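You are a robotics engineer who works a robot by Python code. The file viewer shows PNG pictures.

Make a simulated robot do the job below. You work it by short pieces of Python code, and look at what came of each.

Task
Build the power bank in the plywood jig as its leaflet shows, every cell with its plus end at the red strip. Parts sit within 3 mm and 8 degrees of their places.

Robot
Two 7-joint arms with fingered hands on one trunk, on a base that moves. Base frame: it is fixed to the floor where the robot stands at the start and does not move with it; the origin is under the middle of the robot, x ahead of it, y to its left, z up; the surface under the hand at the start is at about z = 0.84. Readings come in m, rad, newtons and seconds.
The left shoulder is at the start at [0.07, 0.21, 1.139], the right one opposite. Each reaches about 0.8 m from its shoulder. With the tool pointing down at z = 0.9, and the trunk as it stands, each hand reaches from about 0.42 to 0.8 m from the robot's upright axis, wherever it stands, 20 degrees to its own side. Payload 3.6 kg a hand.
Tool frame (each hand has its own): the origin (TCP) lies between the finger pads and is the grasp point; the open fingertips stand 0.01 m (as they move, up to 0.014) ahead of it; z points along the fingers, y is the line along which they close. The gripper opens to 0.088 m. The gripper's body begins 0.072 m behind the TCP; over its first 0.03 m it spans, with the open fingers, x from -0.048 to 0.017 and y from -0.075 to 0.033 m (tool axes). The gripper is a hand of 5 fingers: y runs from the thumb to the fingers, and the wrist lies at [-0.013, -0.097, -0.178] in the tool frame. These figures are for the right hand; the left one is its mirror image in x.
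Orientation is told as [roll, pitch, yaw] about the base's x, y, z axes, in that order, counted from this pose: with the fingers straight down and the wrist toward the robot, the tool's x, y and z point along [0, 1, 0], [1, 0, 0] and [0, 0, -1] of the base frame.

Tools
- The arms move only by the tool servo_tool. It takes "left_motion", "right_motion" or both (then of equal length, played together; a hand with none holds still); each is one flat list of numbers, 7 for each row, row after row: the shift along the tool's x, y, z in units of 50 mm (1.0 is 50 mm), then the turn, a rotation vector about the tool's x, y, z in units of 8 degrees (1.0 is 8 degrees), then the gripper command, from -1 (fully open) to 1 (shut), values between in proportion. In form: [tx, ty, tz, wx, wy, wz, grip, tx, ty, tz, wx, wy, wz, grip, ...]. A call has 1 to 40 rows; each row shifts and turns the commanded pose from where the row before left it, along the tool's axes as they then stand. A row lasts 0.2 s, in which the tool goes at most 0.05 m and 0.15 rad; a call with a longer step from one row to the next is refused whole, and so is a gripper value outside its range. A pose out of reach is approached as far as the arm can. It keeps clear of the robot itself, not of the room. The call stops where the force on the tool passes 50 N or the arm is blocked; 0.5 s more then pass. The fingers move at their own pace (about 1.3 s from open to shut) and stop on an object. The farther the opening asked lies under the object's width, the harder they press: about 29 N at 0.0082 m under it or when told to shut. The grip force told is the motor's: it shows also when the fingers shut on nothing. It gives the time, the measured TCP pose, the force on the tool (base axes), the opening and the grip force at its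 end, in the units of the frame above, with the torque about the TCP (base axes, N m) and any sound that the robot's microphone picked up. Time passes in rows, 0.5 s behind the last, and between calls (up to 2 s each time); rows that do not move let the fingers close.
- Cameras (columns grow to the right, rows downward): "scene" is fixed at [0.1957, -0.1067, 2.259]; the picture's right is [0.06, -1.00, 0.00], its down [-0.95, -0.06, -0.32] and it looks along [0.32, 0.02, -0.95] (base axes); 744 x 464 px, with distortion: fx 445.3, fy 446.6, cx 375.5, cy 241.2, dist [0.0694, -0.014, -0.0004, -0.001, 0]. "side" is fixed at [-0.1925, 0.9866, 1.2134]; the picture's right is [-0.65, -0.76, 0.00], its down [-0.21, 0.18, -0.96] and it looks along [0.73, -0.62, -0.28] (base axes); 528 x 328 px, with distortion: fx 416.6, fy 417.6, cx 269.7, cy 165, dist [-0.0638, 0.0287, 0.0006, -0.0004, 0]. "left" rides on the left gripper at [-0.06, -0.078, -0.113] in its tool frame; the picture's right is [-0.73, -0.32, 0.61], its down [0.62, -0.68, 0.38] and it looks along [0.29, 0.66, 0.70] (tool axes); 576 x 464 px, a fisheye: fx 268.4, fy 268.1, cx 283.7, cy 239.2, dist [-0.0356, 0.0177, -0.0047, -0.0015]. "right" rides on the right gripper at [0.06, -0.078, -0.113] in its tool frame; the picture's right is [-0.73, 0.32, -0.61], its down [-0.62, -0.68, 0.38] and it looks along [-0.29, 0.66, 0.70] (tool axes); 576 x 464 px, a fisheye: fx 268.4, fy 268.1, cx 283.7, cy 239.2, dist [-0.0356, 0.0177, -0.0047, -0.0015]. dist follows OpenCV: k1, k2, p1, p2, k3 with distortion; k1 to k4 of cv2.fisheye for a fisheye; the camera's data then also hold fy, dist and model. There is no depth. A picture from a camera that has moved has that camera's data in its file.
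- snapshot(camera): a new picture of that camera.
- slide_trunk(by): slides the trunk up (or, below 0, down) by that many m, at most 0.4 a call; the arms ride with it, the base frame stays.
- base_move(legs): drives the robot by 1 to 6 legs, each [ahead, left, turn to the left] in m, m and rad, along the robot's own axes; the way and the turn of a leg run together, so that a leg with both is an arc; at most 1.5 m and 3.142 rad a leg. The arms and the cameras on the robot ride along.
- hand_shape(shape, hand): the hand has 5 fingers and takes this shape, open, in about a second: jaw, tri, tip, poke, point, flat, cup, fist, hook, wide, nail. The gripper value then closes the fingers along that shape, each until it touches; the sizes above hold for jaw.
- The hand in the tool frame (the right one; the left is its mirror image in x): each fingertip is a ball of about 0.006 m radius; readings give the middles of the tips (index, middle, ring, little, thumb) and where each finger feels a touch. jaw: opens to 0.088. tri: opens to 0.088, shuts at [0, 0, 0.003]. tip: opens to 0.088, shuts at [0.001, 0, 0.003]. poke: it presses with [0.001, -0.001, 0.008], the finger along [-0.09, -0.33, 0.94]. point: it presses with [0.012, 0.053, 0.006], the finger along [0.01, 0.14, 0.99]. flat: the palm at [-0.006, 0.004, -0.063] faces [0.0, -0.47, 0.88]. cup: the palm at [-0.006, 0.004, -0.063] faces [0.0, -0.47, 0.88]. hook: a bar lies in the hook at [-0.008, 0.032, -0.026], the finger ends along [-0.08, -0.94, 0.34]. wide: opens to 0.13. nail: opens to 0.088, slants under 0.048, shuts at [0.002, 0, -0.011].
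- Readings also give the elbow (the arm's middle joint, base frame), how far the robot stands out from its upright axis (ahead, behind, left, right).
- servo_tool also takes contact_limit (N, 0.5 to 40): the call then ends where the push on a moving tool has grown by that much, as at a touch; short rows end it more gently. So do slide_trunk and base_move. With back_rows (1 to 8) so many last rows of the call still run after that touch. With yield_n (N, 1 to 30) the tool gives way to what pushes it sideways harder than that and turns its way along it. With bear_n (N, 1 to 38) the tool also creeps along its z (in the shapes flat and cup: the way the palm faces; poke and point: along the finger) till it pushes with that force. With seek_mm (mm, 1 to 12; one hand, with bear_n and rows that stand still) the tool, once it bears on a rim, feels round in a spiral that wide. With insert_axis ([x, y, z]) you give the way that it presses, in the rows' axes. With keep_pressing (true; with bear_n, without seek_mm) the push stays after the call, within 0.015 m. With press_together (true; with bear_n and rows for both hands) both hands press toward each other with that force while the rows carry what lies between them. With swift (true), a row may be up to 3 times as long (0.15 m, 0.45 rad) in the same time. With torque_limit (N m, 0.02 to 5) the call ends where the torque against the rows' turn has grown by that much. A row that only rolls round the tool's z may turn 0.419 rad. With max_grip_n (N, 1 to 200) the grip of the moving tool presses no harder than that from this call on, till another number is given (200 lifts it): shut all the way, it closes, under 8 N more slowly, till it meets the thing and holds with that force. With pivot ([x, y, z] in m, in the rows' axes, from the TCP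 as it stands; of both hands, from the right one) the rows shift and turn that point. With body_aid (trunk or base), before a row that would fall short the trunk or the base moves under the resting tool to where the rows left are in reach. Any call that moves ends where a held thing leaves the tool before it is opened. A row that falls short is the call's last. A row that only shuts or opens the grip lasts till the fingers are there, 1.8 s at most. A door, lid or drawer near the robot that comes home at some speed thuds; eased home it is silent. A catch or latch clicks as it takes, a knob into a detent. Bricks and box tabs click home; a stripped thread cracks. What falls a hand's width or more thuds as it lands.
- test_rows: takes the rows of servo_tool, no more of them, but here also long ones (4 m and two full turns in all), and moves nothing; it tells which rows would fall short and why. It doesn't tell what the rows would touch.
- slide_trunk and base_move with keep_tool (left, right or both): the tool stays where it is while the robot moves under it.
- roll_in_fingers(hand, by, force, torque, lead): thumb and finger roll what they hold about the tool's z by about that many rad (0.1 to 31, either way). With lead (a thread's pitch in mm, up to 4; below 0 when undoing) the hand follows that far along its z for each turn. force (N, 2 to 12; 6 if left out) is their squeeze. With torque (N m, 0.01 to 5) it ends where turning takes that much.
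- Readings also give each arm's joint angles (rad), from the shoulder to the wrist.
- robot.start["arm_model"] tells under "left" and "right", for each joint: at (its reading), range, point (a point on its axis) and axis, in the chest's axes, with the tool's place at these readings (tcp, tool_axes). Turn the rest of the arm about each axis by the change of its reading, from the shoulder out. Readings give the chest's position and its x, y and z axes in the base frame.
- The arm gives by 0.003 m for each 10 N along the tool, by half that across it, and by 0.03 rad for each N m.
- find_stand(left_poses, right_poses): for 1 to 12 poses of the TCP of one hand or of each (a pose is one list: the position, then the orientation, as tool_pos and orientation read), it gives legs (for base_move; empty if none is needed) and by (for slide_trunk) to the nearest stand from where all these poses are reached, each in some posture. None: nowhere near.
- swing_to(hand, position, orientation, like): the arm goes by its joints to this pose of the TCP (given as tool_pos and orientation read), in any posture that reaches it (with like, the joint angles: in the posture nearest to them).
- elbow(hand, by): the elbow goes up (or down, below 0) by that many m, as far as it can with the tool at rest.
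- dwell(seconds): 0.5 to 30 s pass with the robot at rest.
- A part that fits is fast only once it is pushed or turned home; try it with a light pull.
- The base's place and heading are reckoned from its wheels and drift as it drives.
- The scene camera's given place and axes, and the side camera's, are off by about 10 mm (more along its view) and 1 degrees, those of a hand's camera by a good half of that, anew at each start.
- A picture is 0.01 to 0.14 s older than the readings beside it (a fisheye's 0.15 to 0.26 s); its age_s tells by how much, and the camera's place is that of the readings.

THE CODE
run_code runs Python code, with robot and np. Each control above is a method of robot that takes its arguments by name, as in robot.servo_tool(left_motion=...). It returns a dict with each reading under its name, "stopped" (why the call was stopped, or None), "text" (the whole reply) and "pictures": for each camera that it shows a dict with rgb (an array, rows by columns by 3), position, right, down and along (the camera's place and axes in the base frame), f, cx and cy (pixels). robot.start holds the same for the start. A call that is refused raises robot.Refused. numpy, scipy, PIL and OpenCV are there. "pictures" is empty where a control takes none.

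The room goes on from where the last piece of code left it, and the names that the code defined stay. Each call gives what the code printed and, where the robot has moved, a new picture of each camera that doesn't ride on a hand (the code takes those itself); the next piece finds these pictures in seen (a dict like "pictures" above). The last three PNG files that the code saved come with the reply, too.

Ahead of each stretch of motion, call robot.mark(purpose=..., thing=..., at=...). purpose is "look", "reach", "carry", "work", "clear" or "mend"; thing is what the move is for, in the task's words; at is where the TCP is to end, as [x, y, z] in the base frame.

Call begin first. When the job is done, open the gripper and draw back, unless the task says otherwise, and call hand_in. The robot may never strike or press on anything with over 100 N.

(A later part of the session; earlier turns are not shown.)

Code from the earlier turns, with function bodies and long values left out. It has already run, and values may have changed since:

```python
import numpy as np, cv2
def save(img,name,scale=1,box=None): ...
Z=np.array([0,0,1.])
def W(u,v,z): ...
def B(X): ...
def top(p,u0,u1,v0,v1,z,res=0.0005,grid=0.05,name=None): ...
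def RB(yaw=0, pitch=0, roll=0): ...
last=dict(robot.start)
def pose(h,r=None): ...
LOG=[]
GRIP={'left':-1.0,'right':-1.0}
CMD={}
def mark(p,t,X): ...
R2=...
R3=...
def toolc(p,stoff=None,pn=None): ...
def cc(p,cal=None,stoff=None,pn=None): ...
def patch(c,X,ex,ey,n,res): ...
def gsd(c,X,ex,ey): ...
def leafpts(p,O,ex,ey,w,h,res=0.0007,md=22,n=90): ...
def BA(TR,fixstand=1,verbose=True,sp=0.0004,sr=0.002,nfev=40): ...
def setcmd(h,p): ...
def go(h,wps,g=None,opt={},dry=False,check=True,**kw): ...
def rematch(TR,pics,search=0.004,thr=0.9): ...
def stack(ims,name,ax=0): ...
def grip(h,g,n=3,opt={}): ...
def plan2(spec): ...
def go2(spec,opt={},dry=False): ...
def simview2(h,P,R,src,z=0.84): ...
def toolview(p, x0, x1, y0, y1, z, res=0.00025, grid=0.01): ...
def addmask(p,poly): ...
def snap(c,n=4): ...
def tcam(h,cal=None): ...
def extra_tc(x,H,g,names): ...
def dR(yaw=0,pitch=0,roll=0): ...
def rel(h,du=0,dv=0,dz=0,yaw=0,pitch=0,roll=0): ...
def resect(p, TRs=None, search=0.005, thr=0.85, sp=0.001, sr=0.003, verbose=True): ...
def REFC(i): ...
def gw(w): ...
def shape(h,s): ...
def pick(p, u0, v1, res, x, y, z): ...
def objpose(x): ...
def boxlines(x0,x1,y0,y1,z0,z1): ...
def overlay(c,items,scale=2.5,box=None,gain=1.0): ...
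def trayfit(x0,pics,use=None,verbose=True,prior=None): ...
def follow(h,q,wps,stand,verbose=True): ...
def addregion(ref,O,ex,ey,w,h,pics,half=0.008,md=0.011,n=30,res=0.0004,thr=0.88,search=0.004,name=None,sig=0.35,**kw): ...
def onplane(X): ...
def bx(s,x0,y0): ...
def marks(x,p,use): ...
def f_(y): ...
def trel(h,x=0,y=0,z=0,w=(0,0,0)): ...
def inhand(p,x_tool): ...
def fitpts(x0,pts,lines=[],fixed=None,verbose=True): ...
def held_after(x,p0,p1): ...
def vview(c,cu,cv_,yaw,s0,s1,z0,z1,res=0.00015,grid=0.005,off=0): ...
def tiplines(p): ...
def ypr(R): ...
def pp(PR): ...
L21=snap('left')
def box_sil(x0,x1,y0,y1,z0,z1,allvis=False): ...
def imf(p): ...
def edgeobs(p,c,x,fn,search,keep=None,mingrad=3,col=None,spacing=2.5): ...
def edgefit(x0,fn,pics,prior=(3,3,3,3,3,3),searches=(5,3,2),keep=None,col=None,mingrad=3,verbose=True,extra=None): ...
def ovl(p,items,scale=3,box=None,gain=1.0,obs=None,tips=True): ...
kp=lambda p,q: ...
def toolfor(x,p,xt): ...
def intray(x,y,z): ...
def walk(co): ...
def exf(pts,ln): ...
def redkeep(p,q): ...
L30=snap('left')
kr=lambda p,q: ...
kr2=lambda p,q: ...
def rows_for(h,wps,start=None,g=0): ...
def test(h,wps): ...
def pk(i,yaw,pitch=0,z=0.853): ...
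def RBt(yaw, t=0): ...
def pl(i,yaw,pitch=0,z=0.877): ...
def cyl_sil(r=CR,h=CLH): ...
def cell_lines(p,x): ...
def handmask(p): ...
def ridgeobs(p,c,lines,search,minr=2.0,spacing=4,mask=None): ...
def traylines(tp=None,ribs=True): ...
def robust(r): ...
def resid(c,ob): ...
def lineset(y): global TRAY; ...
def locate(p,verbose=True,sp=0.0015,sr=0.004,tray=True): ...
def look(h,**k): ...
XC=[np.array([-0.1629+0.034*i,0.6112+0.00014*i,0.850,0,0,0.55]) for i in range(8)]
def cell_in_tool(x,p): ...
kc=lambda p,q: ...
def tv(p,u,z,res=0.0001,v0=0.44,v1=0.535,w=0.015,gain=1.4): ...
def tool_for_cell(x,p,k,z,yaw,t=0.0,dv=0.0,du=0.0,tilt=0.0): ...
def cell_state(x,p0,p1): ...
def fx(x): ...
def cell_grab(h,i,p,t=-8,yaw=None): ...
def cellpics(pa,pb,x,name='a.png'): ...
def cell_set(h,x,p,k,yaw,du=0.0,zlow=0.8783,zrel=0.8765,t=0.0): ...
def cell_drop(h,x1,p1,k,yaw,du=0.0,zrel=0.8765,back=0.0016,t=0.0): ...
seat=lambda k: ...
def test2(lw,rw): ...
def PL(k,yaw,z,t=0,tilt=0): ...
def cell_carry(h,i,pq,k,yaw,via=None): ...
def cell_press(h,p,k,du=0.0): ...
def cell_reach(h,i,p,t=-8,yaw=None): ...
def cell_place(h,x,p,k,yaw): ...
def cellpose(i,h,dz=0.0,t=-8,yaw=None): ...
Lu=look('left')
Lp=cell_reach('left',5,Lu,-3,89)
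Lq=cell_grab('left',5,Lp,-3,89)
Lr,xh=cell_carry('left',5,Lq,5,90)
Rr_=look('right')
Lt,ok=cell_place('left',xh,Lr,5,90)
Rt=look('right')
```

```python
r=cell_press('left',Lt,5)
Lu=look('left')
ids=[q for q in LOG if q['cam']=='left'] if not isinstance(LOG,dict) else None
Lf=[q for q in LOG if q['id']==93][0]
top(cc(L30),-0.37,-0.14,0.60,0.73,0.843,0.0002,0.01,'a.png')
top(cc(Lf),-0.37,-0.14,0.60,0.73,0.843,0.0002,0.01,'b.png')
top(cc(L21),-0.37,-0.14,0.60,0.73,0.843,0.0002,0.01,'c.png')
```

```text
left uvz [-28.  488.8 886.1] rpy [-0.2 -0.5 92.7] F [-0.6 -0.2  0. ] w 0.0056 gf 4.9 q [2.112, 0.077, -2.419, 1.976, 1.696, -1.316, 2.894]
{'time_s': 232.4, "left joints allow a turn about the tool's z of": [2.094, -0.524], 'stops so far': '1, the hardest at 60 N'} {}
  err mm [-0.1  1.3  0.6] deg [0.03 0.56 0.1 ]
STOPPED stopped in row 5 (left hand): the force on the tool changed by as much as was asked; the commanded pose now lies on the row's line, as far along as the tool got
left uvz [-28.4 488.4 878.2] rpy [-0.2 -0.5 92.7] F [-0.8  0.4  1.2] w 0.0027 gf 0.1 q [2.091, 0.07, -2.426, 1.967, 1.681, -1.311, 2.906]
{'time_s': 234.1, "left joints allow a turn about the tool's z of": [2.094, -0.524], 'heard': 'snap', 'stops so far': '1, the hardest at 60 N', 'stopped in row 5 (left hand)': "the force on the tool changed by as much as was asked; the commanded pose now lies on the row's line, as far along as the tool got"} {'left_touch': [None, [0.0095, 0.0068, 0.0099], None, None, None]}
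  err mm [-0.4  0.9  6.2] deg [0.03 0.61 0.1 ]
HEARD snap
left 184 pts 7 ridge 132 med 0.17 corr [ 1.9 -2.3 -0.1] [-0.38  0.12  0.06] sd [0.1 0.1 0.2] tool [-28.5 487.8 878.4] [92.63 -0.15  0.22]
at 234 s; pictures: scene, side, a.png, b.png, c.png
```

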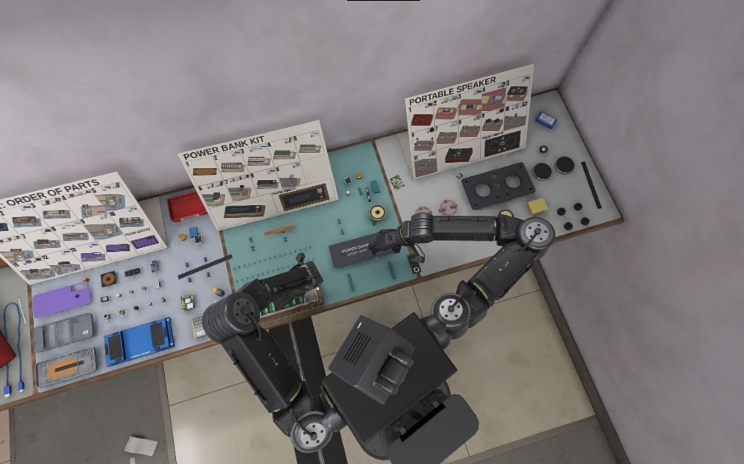

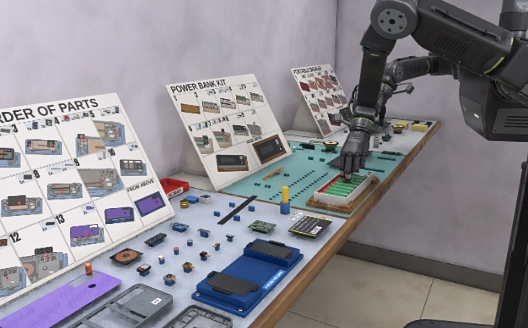

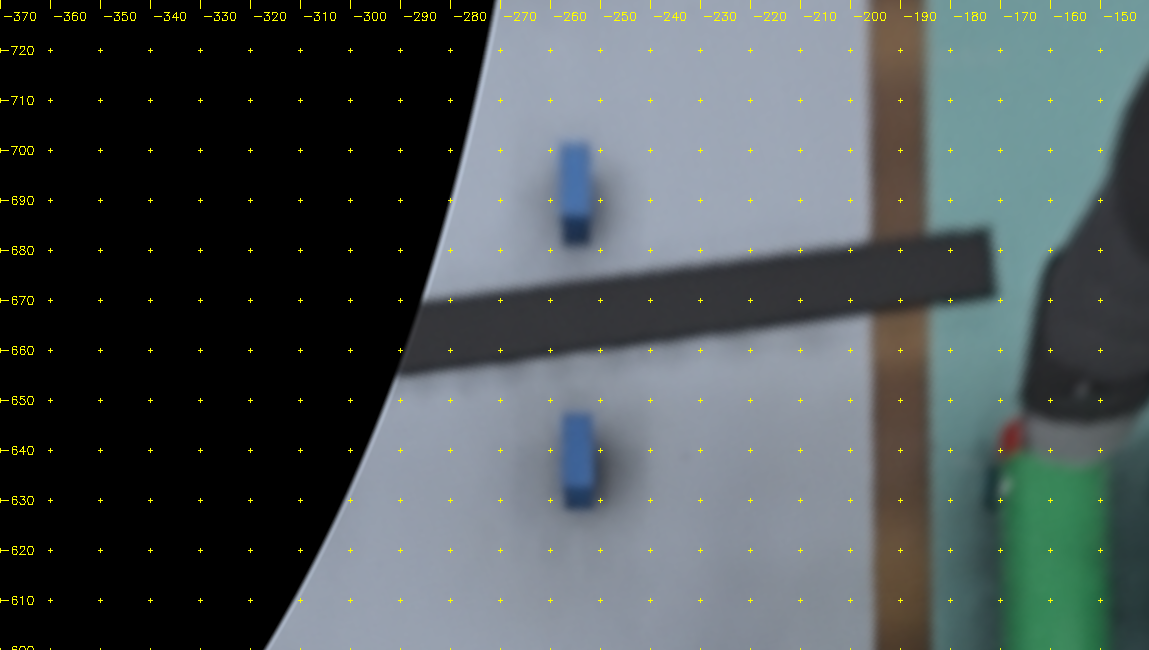

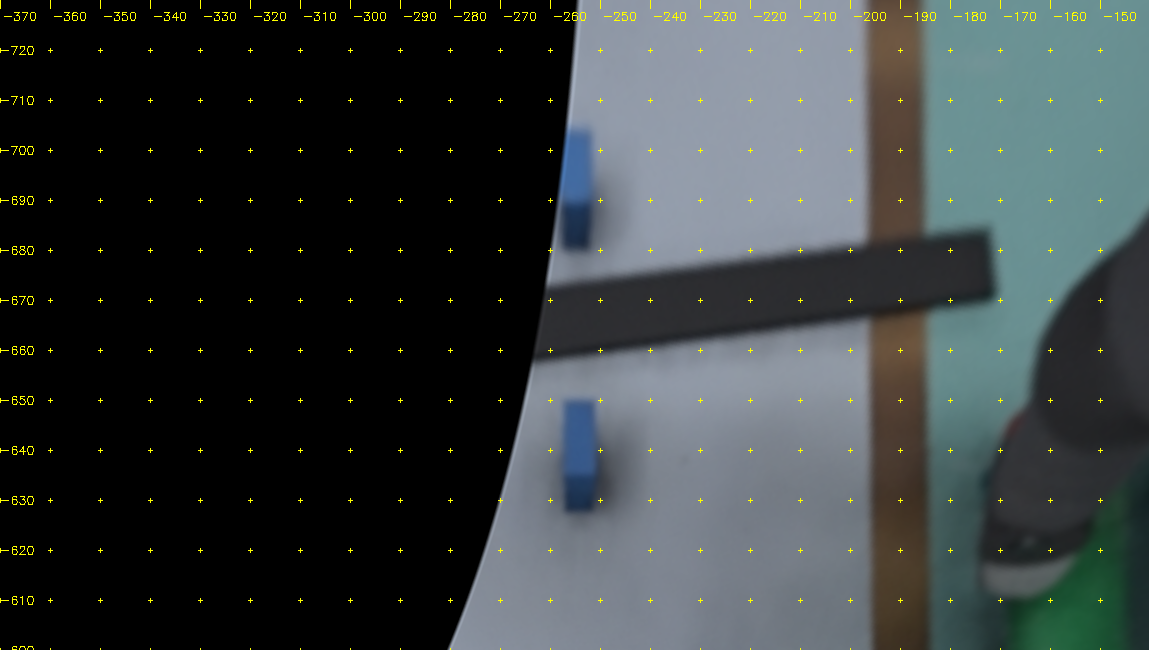

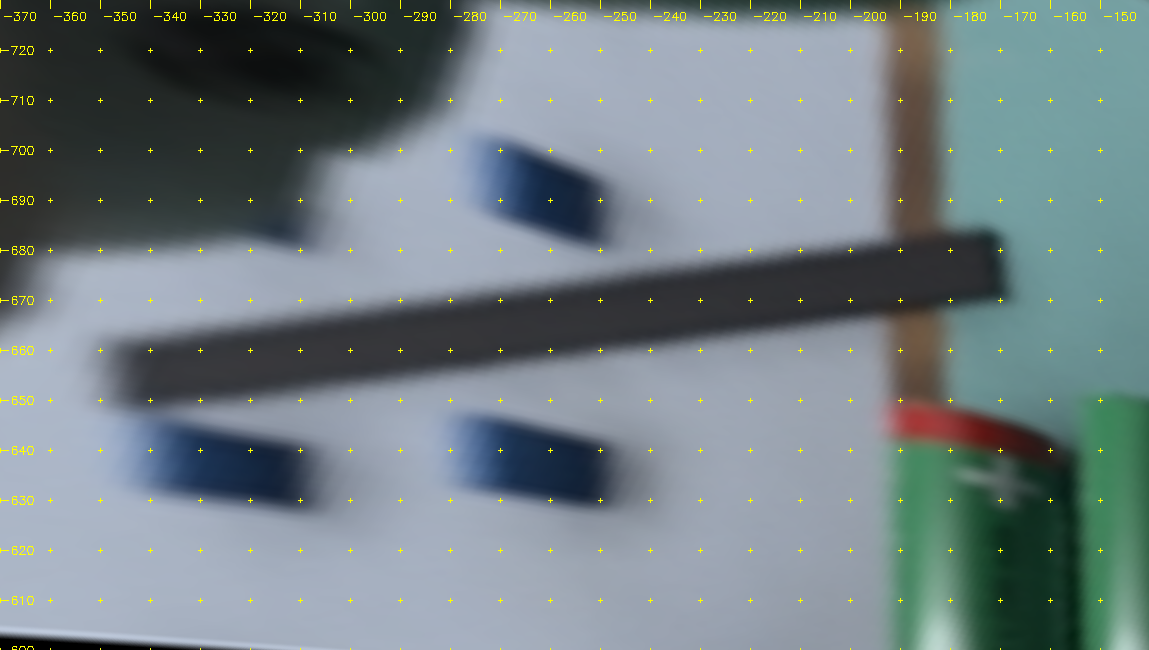

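```python
CMD['left']=toolc(Lu)
XF=np.array([-0.2590,0.6662,0.8415,0,0,7.2])
mark('reach','foam strip',W(-0.2435,0.668,0.845))
wps=[rel('left',dz=0.035),(W(-0.10,0.60,0.935),RB(50)),(W(-0.2435,0.668,0.915),RB(7.2))]
r=go('left',wps,blend=0.025,astep=0.135,g=gw(0.03))
r=shape('left','nail')
print(r['text'][:700])
Lp=look('left')
save(ovl(Lp,[],2.5),'a.png')
top(cc(Lp),-0.37,-0.14,0.60,0.73,0.843,0.0002,0.01,'b.png')
```

```text
left uvz [-243.8  668.5  917.4] rpy [ 0.2 -0.2  7.6] F [ 0.4 -0.1 -0.5] w 0.0304 gf 0.0 q [1.766, 0.716, -2.063, 1.271, 1.553, -0.658, 0.435]
{'time_s': 238.2, "left joints allow a turn about the tool's z of": [0.873, -1.571], 'stops so far': '1, the hardest at 60 N'} {}
  err mm [-0.3  0.5  2.4] deg [0.2  0.26 0.42]
left uvz [-243.6  668.5  917.5] rpy [ 0.2 -0.2  7.6] F [-0.7  0.5  0.1] w 0.0771 gf 0.1 q [1.766, 0.716, -2.063, 1.271, 1.553, -0.658, 0.435]
{'time_s': 239.1, 'stops so far': '1, the hardest at 60 N'} {}
  tips [[-0.0007, 0.0497, 0.0023], [0.0067, -0.0027, -0.038], [0.0205, -0.0055, -0.0469], [0.0311, -0.0069, -0.0526], [0.0001, -0.0498, 0.0015]]
time_s: 239.1
left_tool_pos: [0.5449, 0.4576, 0.9175]
left_orientation: [0.004, -0.004, 0.482]
left_ft_force: [0.2, 0.8, 0.1]
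left_wrist_torque: [0.0, 0.0, 0.01]
left_width: 0.0771
left_finger_force: 0.1
left_shape: nail
left_fingertips: [[-0.0007, 0.0497, 0.0023], [0.0067, -0.0027, -0.038], [0.0205, -0.0055, -0.0469], [0.0311, -0.0069, -0.0526], [0.0001, -0.0498, 0.0015]]
left_joint angles: [1.766, 0.716, -2.063, 1.271, 1.553, -0.658, 0.435]
left_elbow: [0.1835, 0.3395, 1.176]
right_tool_pos: [0.5992, -0.1142, 0.9325]
right_orientation: [-0.005, -0.004, 1.66]
right_ft_force: [-0.2, -0.4, 0.5]
right_wrist_torque: [-0.02, -0.03, -0.01]
right_width: 0.0512
right_finger_force: 0.0
right_shape: 
left 185 pts 24 ridge 0 med None corr [-1.1 -0.7 -0.9] [-0.05 -0.03  0.18] sd [0.2 0.1 0.2] tool [-244.6  667.9  918.5] [ 7.51 -0.21  0.16]
at 240 s; pictures: scene, side, a.png, b.png
```

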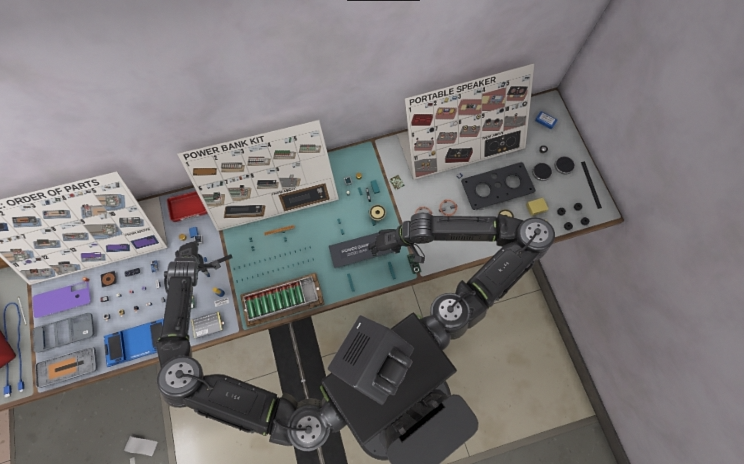

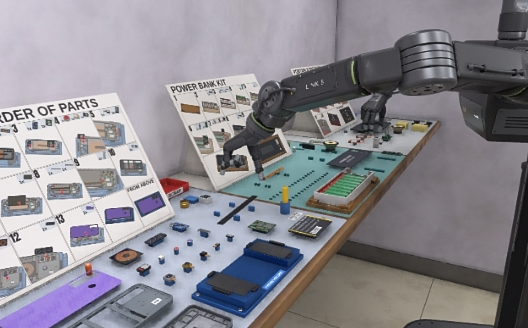

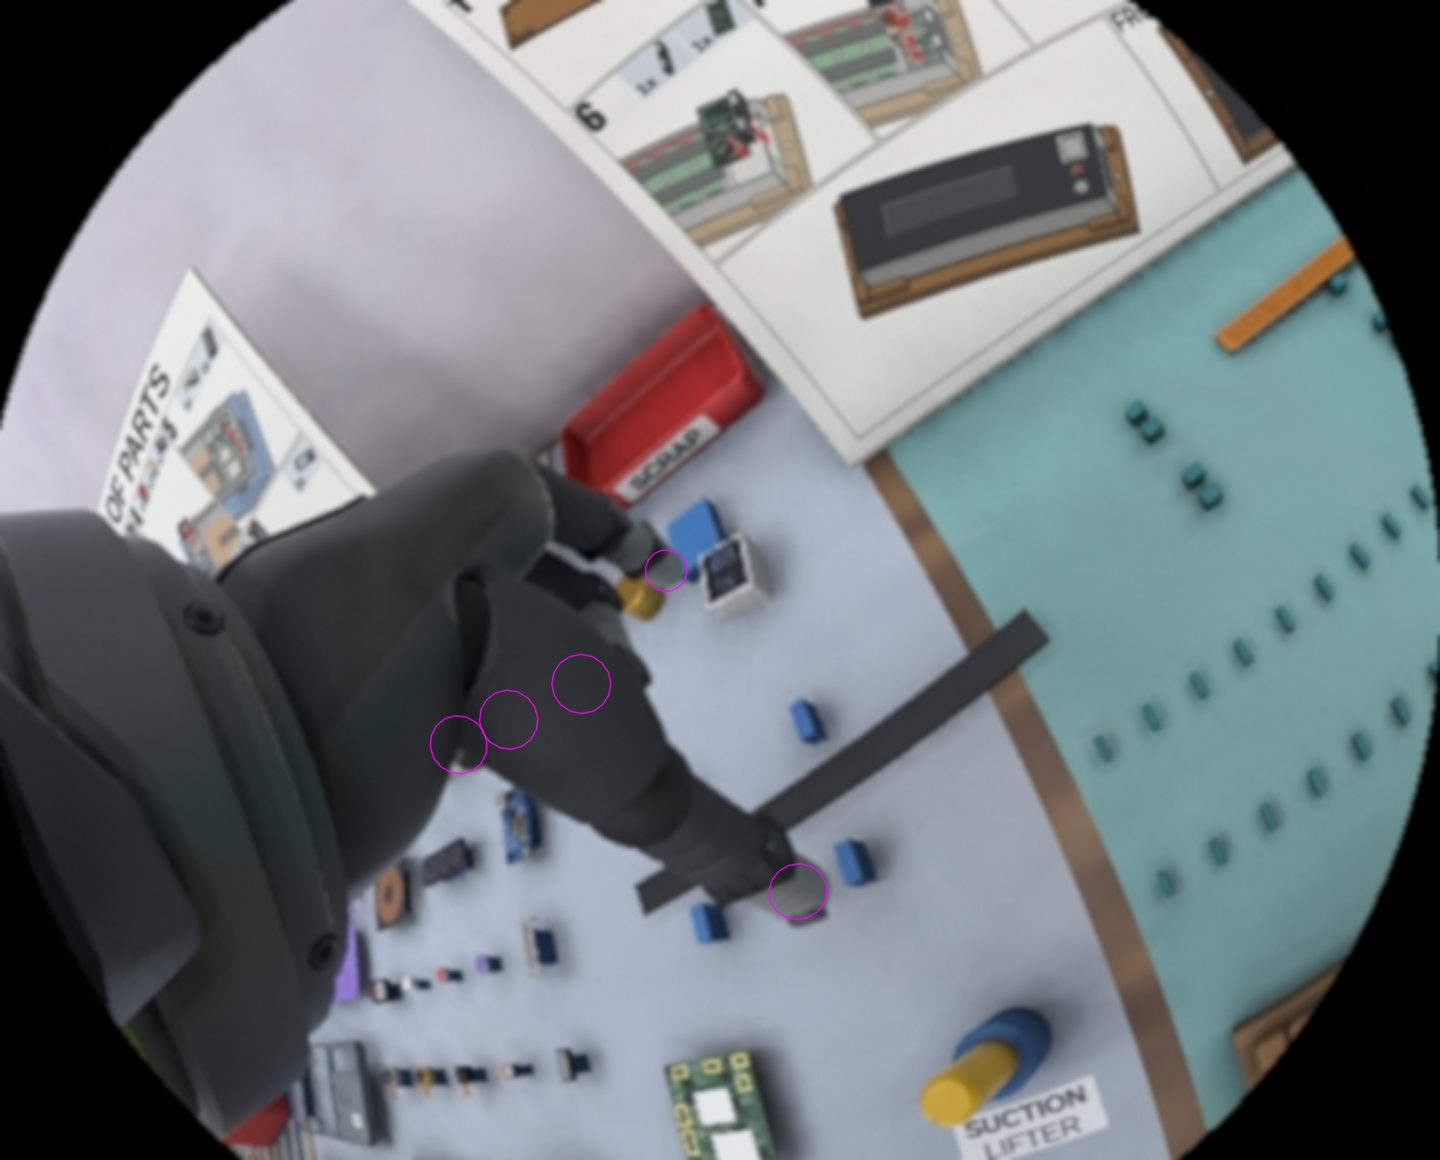

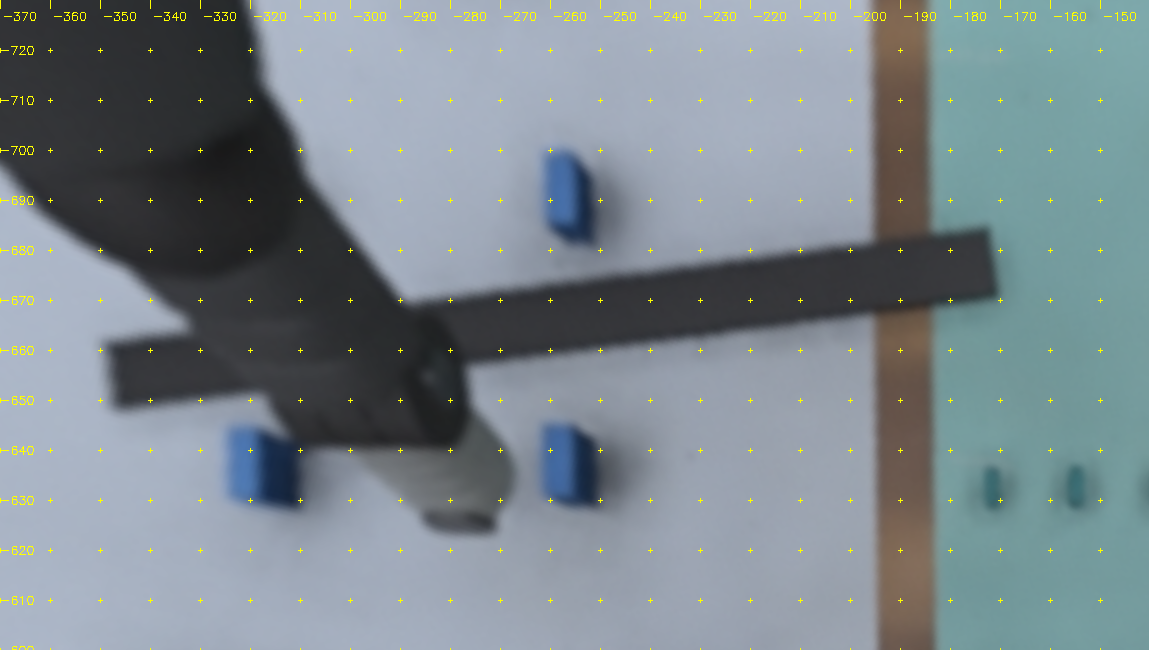

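```python
FOAML=boxlines(-0.0885,0.0885,-0.0063,0.0063,0,0.002); FOAMF=box_sil(-0.0885,0.0885,-0.0063,0.0063,0,0.002)
XF=edgefit([-0.2596,0.6662,0.8412,0,0,7.2],FOAMF,[Lp,L30,L21],prior=(1,1,0.6,0.01,0.1,0.5),searches=(3,2),keep=lambda p,q: (q[0]>-0.015 or (q[0]<-0.075 and p is not L30)))
O,R_=objpose(XF); PF=O+R_@np.array([-0.010,0,0])
CMD['left']=toolc(Lp); GRIP['left']=-1
r=go('left',[(PF+Z*0.045,RB(XF[5])),(PF+Z*0.022,RB(XF[5]))],g=gw(0.024),gspan=(0,0.3),step=0.02,nmin=6)
r2=robot.dwell(seconds=0.5) if False else None
print(r['left_fingertips'],r['left_width'])
Lq=look('left'); print(B(PF))
save(ovl(Lq,[(objpose(XF),FOAML,(0,255,0))],5,(200,180,440,380)),'a.png')
```

```text
fit [-259.25  666.31  841.56    0.      0.      7.34] sd [0.23 0.17 0.27 0.01 0.09 0.1 ] n [108, 93, 45] med 0.33
left uvz [-268.3  667.2  862.6] rpy [ 0.2 -0.2  7.1] F [ 0.6 -0.   0.4] w 0.0246 gf 0.1 q [1.618, 0.707, -2.023, 1.143, 1.592, -0.569, 0.3]
{'time_s': 243.6, "left joints allow a turn about the tool's z of": [0.0, -1.571], 'stops so far': '1, the hardest at 60 N'} {}
  err mm [ 0.9  2.2 -1. ] deg [ 0.14  0.25 -0.24]
[[-0.0017, 0.0168, -0.0101], [0.0073, -0.0023, -0.0387], [0.0215, -0.0061, -0.0459], [0.0298, -0.0062, -0.0505], [-0.0019, -0.0194, -0.0112]] 0.0246
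left 186 pts 5 ridge 0 med None corr [-0.2  0.2  0.4] [ 0.05 -0.06  0.01] sd [0.3 0.2 0.3] tool [-269.3  665.9  862.4] [ 6.97 -0.19  0.14]
[-0.26916529  0.66503155  0.84156473]
at 244 s; pictures: scene, side, a.png
```

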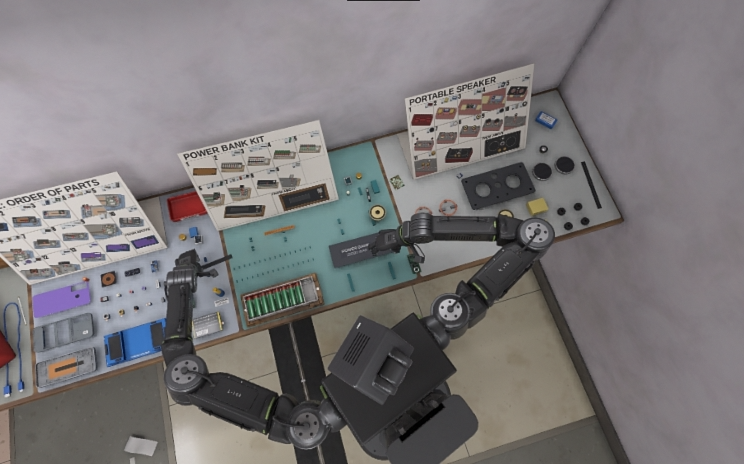

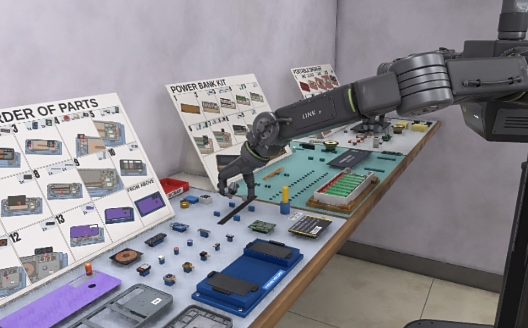

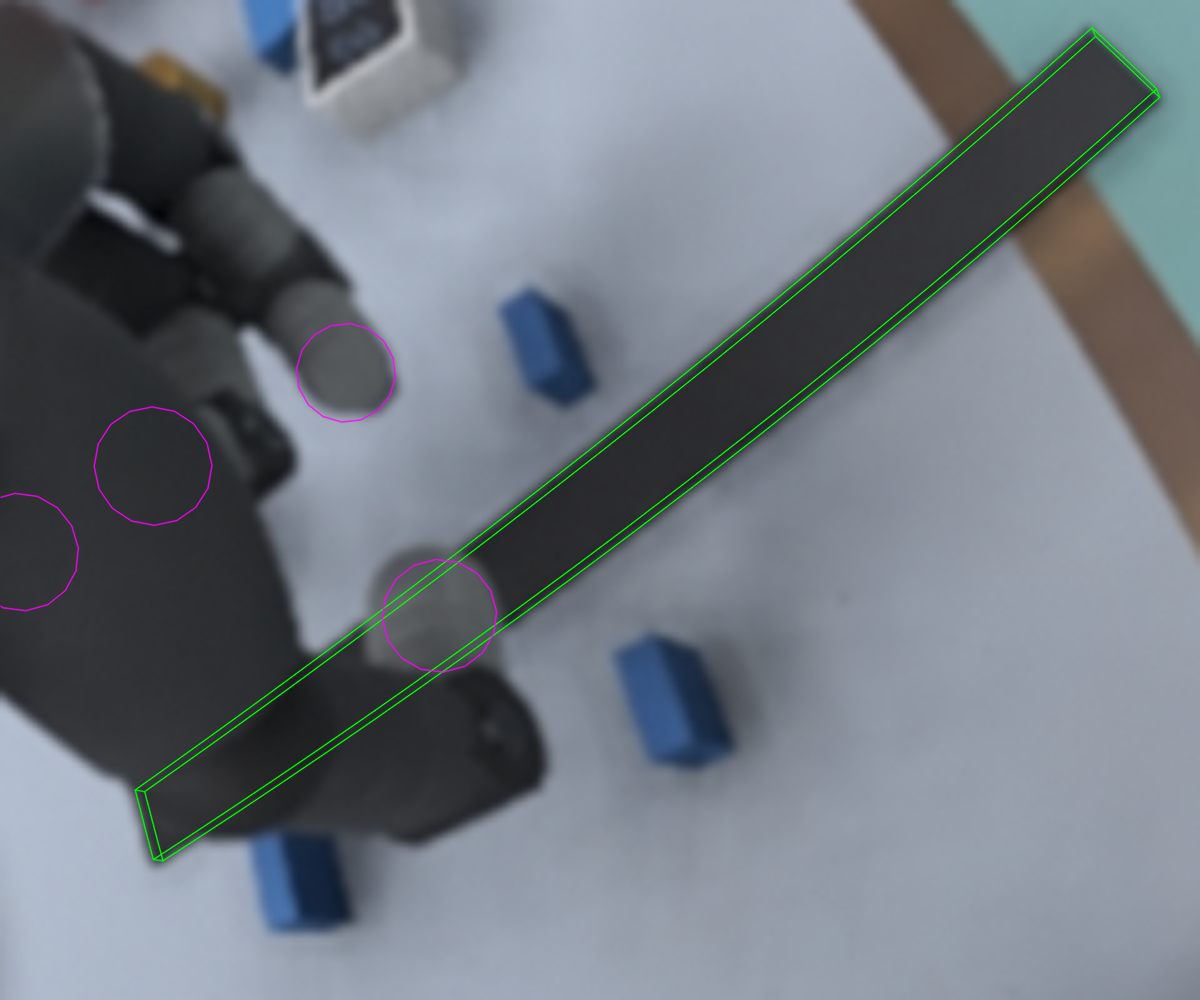

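```python
import inspect
print(pp(pose('left')), pp(toolc(Lq)), GRIP)
print(last['text'] if isinstance(last,dict) else last)
save(Lq['rgb'],'a.png',2)
```

```text
(array([-268.3,  667.2,  862.6]), array([ 7.1 , -0.17,  0.23])) (array([-269.3,  665.9,  862.4]), array([ 6.97, -0.19,  0.14])) {'left': 0.4545454545454545, 'right': -0.13636363636363646}
time_s: 0.0
left_tool_pos: [0.3975, 0.4028, 1.0878]
left_orientation: [0.001, -0.01, 0.006]
left_ft_force: [-0.4, 0.8, 0.1]
left_wrist_torque: [0.03, -0.02, -0.02]
left_width: 0.0878
left_finger_force: 0.1
left_shape: jaw
left_fingertips: [[-0.0052, 0.0491, 0.0021], [0.0094, 0.0496, 0.0022], [0.023, 0.0497, 0.0001], [0.036, 0.0476, -0.0156], [0.0004, -0.0494, 0.0009]]
left_joint angles: [0.71, 2.084, -0.592, 2.133, 1.822, -0.873, 0.312]
left_elbow: [-0.0019, 0.4889, 1.2558]
right_tool_pos: [0.55, -0.0154, 1.1651]
right_orientation: [0.0, -0.001, -0.003]
right_ft_force: [-0.6, -0.3, 0.7]
right_wrist_torque: [-0.03, -0.02, -0.02]
right_width: 0.0877
right_finger_force: 0.1
right_shape: jaw
right_fingertips: [[0.0054, 0.0494, 0.0022], [-0.0089, 0.0497, 0.0027], [-0.0237, 0.0499, 0.0004], [-0.036, 0.0483, -0.0161], [-0.0003, -0.0505, 0.0008]]
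right_joint angles: [2.192, 0.264, -1.728, 1.518, 1.541, -1.421, 1.248]
right_elbow: [0.3208, -0.2623, 1.3138]
trunk travel left (down, up): [-0.675, 0.265]
robot x, y, heading: [0.0006, -0.0003, 0.003]
stands out: [0.613, 0.267, 0.528, 0.356]
chest position: [0.0108, -0.025, 1.1419]
chest axes: [[1.0, 0.0, -0.0086], [0.0002, 0.9998, 0.0221], [0.0086, -0.0221, 0.9997]]
at 244 s; pictures: a.png
```

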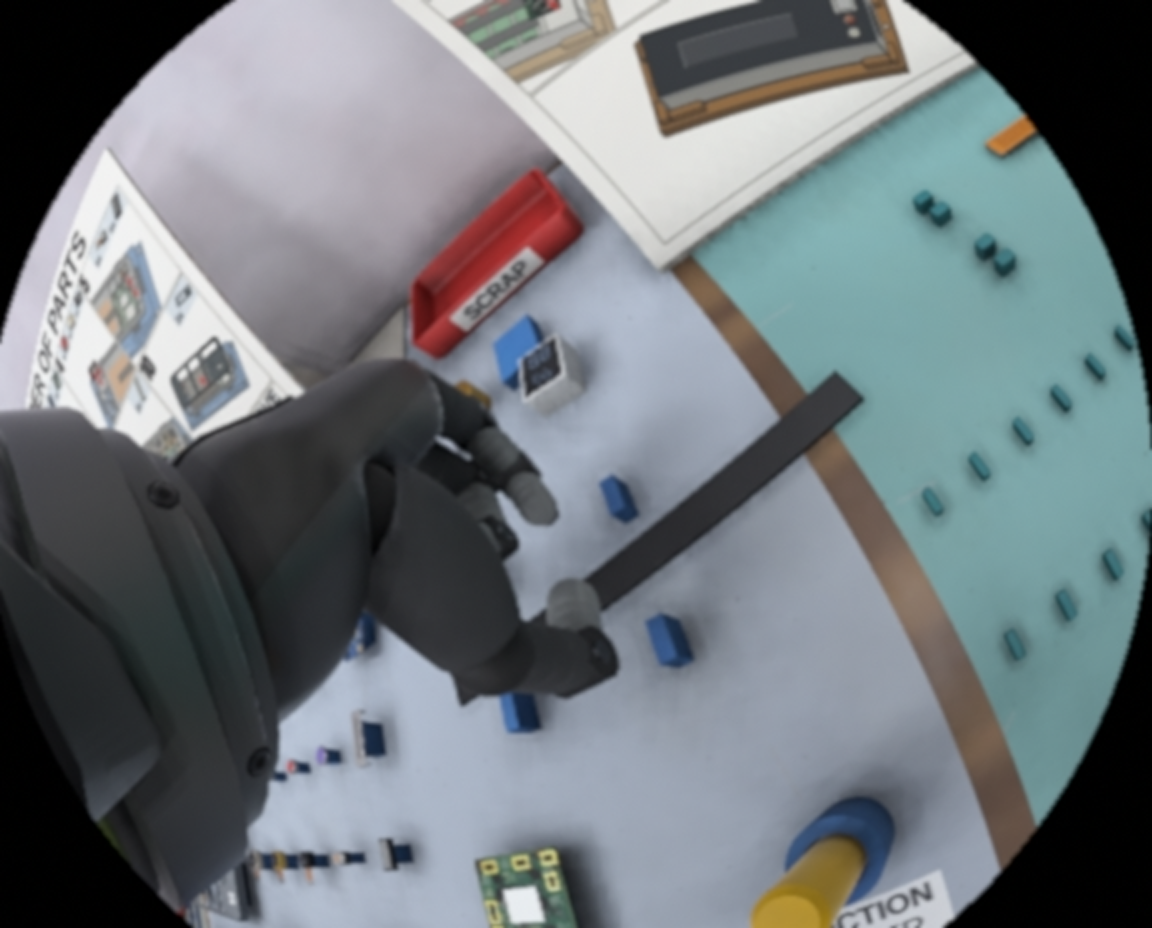

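```python
for n in ['R2','R3']:
    x=globals().get(n); print(n,type(x), x['id'] if isinstance(x,dict) else None)
save(R3['rgb'],'a.png',2); save(R2['rgb'],'b.png',2)
r=robot.dwell(seconds=0.5) if False else None
print(XF, PF)
```

```text
R2 <class 'dict'> 4
R3 <class 'dict'> 5
[-0.25924732  0.66630977  0.84156437  0.00034578  0.00203693  7.34373235] [0.53286529 0.48038682 0.84156473]
at 244 s; pictures: a.png, b.png
```

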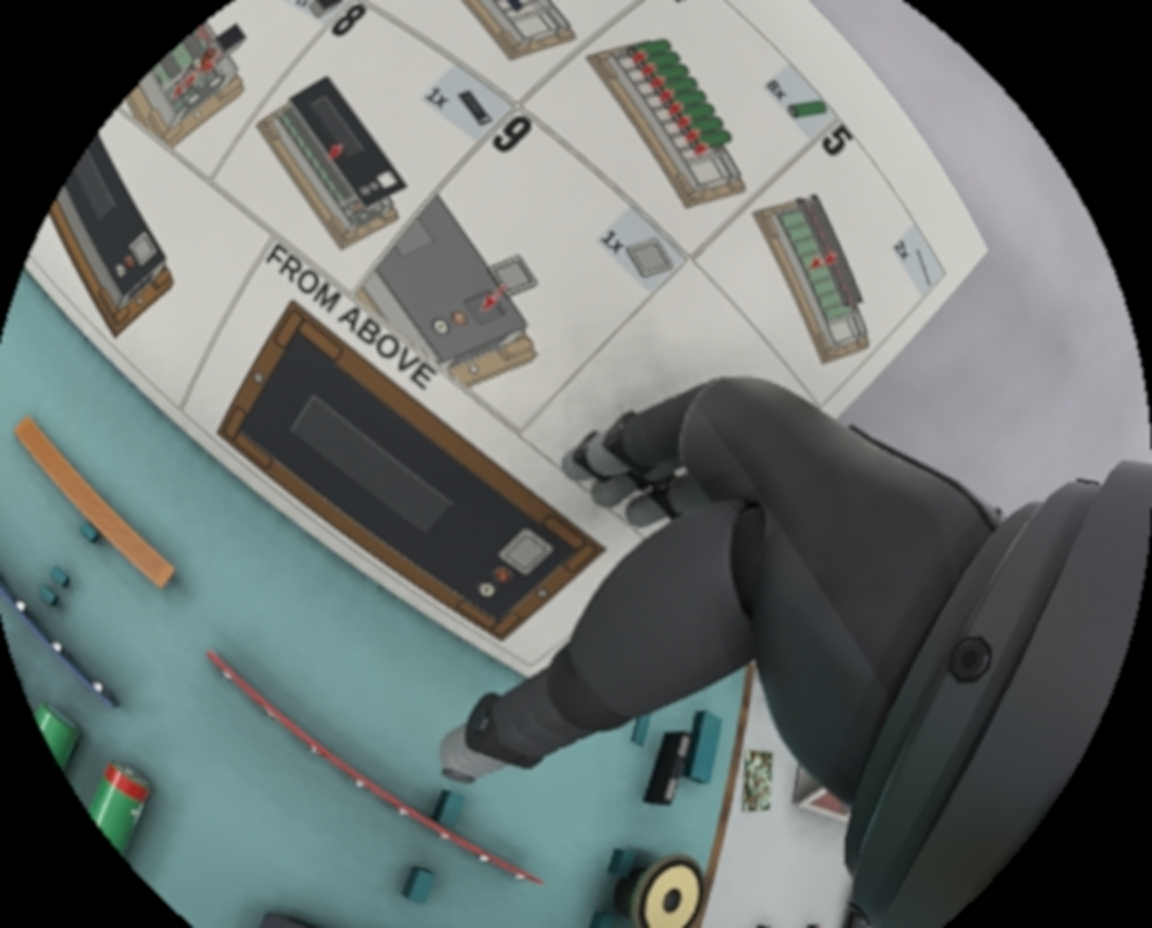

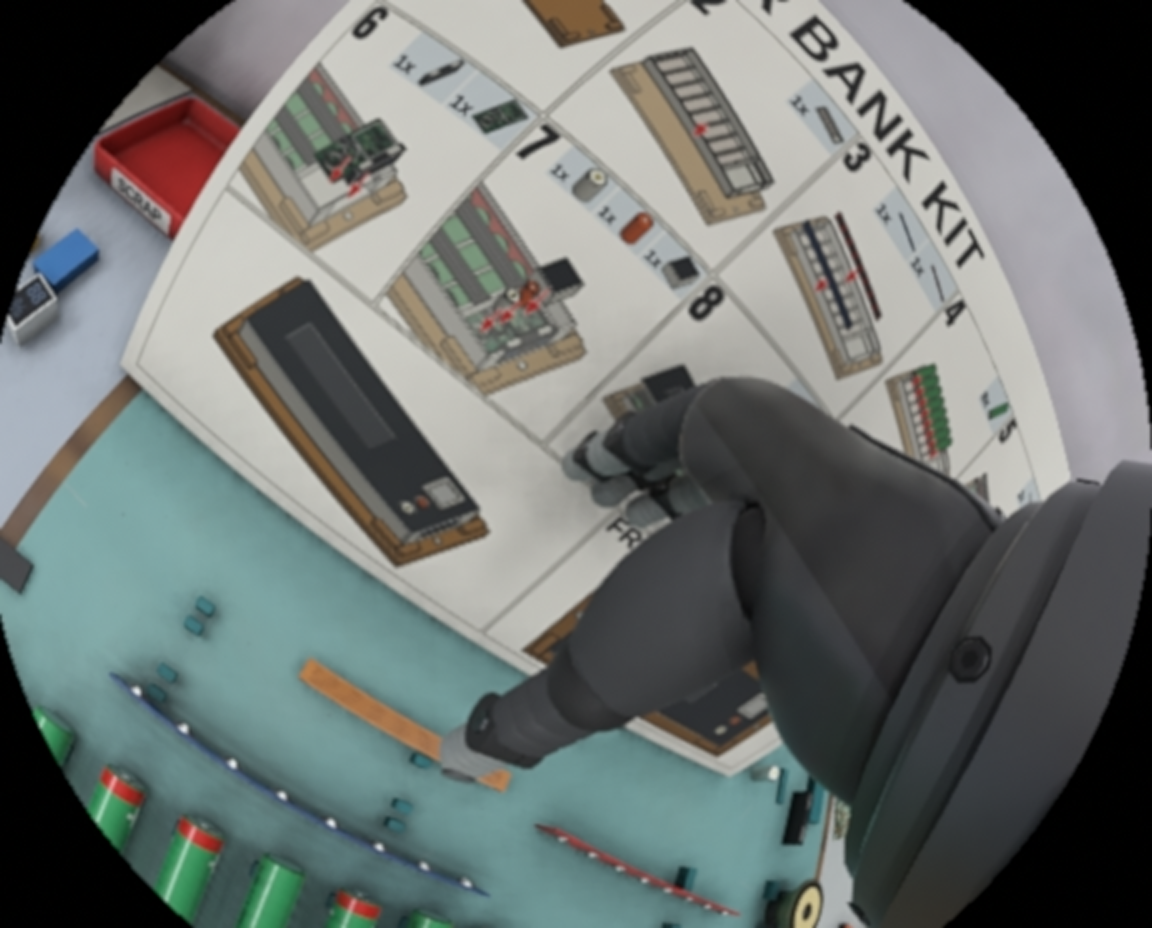

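```python
CMD['left']=pose('left')
Pc,Rc=toolc(Lq)
tgt=np.array([-0.2712,0.6661,0.836])
d=tgt-B(Pc); print(d*1000)
mark('reach','foam strip',CMD['left'][0]+W(*d))
r=go('left',[rel('left',d[0],d[1],-0.012),rel('left',*d)],opt=dict(contact_limit=3),step=0.008)
print(r['text'][:1500])
Lr=look('left',tray=False)
save(ovl(Lr,[(objpose(XF),FOAML,(255,255,0))],4,(180,160,460,400)),'a.png')
```

```text
[ -1.85096475   0.24567743 -26.41270192]
left uvz [-271.4  667.5  835.7] rpy [ 0.2 -0.2  7.1] F [-0.1 -0.2  0.3] w 0.0236 gf 0.0 q [1.567, 0.679, -2.046, 1.089, 1.62, -0.513, 0.272]
{'time_s': 245.4, "left joints allow a turn about the tool's z of": [0.0, 0.0], 'stops so far': '1, the hardest at 60 N'} {}
  err mm [-1.2  0.  -0.5] deg [0. 0. 0.]
time_s: 245.4
left_tool_pos: [0.5344, 0.4833, 0.8357]
left_orientation: [0.004, -0.003, 0.473]
left_ft_force: [-0.2, 0.0, 0.3]
left_wrist_torque: [0.03, -0.01, 0.01]
left_width: 0.0236
left_finger_force: 0.0
left_shape: nail
left_fingertips: [[-0.0024, 0.0179, -0.0108], [0.0073, -0.0023, -0.0387], [0.0215, -0.0061, -0.0459], [0.0304, -0.0069, -0.0518], [-0.0007, -0.0201, -0.0108]]
left_joint angles: [1.567, 0.679, -2.046, 1.089, 1.62, -0.513, 0.272]
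left_elbow: [0.1929, 0.3343, 1.1267]
right_tool_pos: [0.5992, -0.1142, 0.9325]
right_orientation: [-0.005, -0.004, 1.66]
right_ft_force: [0.6, 0.4, -0.1]
right_wrist_torque: [0.0, -0.02, -0.01]
right_width: 0.0512
right_finger_force: 0.0
right_shape: tri
right_fingertips: [[0.0072, 0.031, 0.0043], [-0.0065, 0.0307, 0.0033], [-0.0215, -0.0067, -0.0456], [-0.03, -0.0071, -0.0521], [-0.0005, -0.0311, 0.0027]]
right_joint angles: [1.36, 1.564, -1.489, 2.463, 1.517, -0.841, -0.089]
right_elbow: [0.5942, -0.4988, 1.1364]
left joints allow a turn about the tool's z of: [0.0, 0.0]
trunk travel left (down, up): [-0.678, 0.262]
robot x, y, heading: [0.1867, -0.1712, 0.691]
stands out: [0.732, 0.267, 0.455, 0.583]
chest position: [0.1914, -0.1668, 1.1408]
chest axes: [[0.7707, 0.6372, -0.0025], [-0.6372, 0.7707, 0.0003], [0.0021, 0.0014, 1.0]]
stops so far: 1, the hardest at 60 N
left 187 pts 3 ridge 0 med None corr [0.1 1.1 0.5] [-0.03 -0.02  0.14] sd [0.3 0.3 0.3] tool [-272.   665.7  836.7] [ 6.99 -0.05  0.18]
at 245 s; pictures: scene, side, a.png
```

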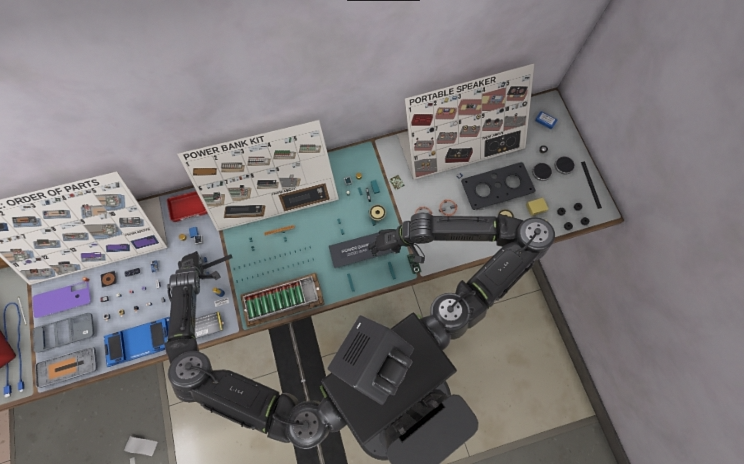

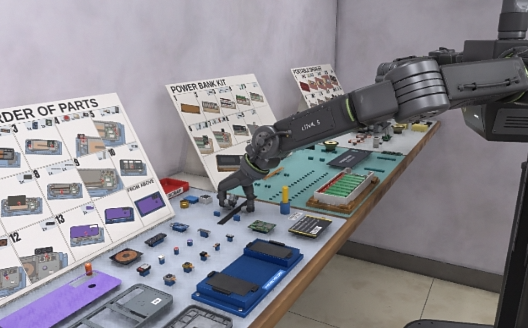

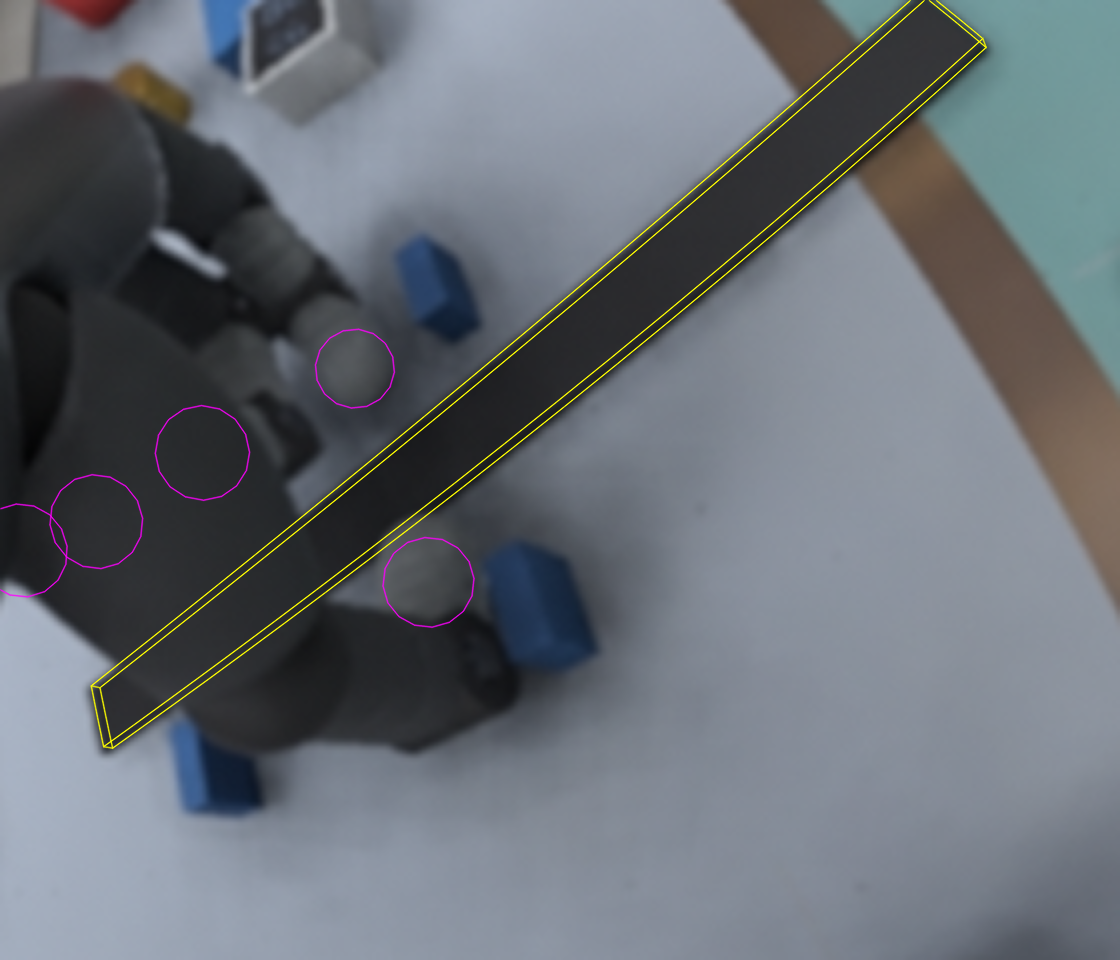

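```python
g0=GRIP['left']
r=grip('left',g0,3,dict(bear_n=3))
print(r['text'][:400])
F=B(np.array(r['left_ft_force']))
if F[2]>1.5:
    r=grip('left',1,3,dict(bear_n=3,max_grip_n=5))
    CMD['left']=pose('left')
Lr=look('left',tray=False)
save(ovl(Lr,[(objpose(XF),FOAML,(255,255,0))],4,(180,160,460,400)),'a.png')
```

```text
left uvz [-271.1  666.8  835.5] rpy [ 0.2 -0.2  7.1] F [0.  0.6 2.8] w 0.0245 gf 0.0 q [1.564, 0.679, -2.042, 1.086, 1.621, -0.511, 0.267]
{'time_s': 246.8, "left joints allow a turn about the tool's z of": [0.0, 0.0], 'stops so far': '1, the hardest at 60 N'} {'left_mean force': [0.38, 0.04, 2.13], 'left_touch': [[-0.0042, 0.0147, -0.0052], None, None, None, [-0.0026, -0.0178, -0.0055]], 'right_mean force': [-0.21, 0.06, 0.09]}
  tips [[-0.0024, 0.0179, -0.0108], [0.0073, -0.0023, -0.0387], [0.0215, -0.0061, -0.0459], [0.0304, -0.0069, -0.0518], [-0.0021, -0.0188, -0.0123]]
time_s: 246.8
left_tool_pos: [0.5339, 0.4828, 0.8355]
left_orientation: [0.004, -0.003, 0.473]
left_ft_force: [0.6, 0.2, 2.8]
left_mean force: [0.38, 0.04, 2.13]
left_wrist_torque: [0.0, -0.02, -0.01]
left_width: 0.0245
left_finger_force: 0.0
left_shape: nail
left_fingertips: [[-0.0024, 0.0179, -0.0108], [0.0073, -0.0023, -0.0387], [0.0215, -0.0061, -0.0459], [0.0304, -0.0069, -0.0518], [-0.0021, 
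left uvz [-271.2  666.7  835.2] rpy [ 0.2 -0.2  7.1] F [-1.7  0.5  3.1] w 0.0107 gf 4.8 q [1.564, 0.679, -2.042, 1.087, 1.62, -0.511, 0.271]
{'time_s': 248.1, "left joints allow a turn about the tool's z of": [0.0, 0.0], 'stops so far': '1, the hardest at 60 N'} {'left_mean force': [0.69, 0.58, 3.31], 'left_touch': [[-0.0016, 0.0071, -0.0064], None, None, None, [-0.0001, -0.0083, -0.0053]], 'right_mean force': [0.25, 0.17, 0.11]}
  tips [[-0.0031, 0.0084, -0.0109], [0.0072, -0.0028, -0.0414], [0.0209, -0.0058, -0.0484], [0.0293, -0.0075, -0.0544], [-0.0023, -0.013, -0.0122]]
left 188 pts 2 ridge 0 med None corr [-0.7 -1.   0.7] [-0.1  -0.15  0.34] sd [0.3 0.3 0.4] tool [-272.2  666.1  835.9] [ 7.19 -0.28  0.07]
at 248 s; pictures: scene, side, a.png
```

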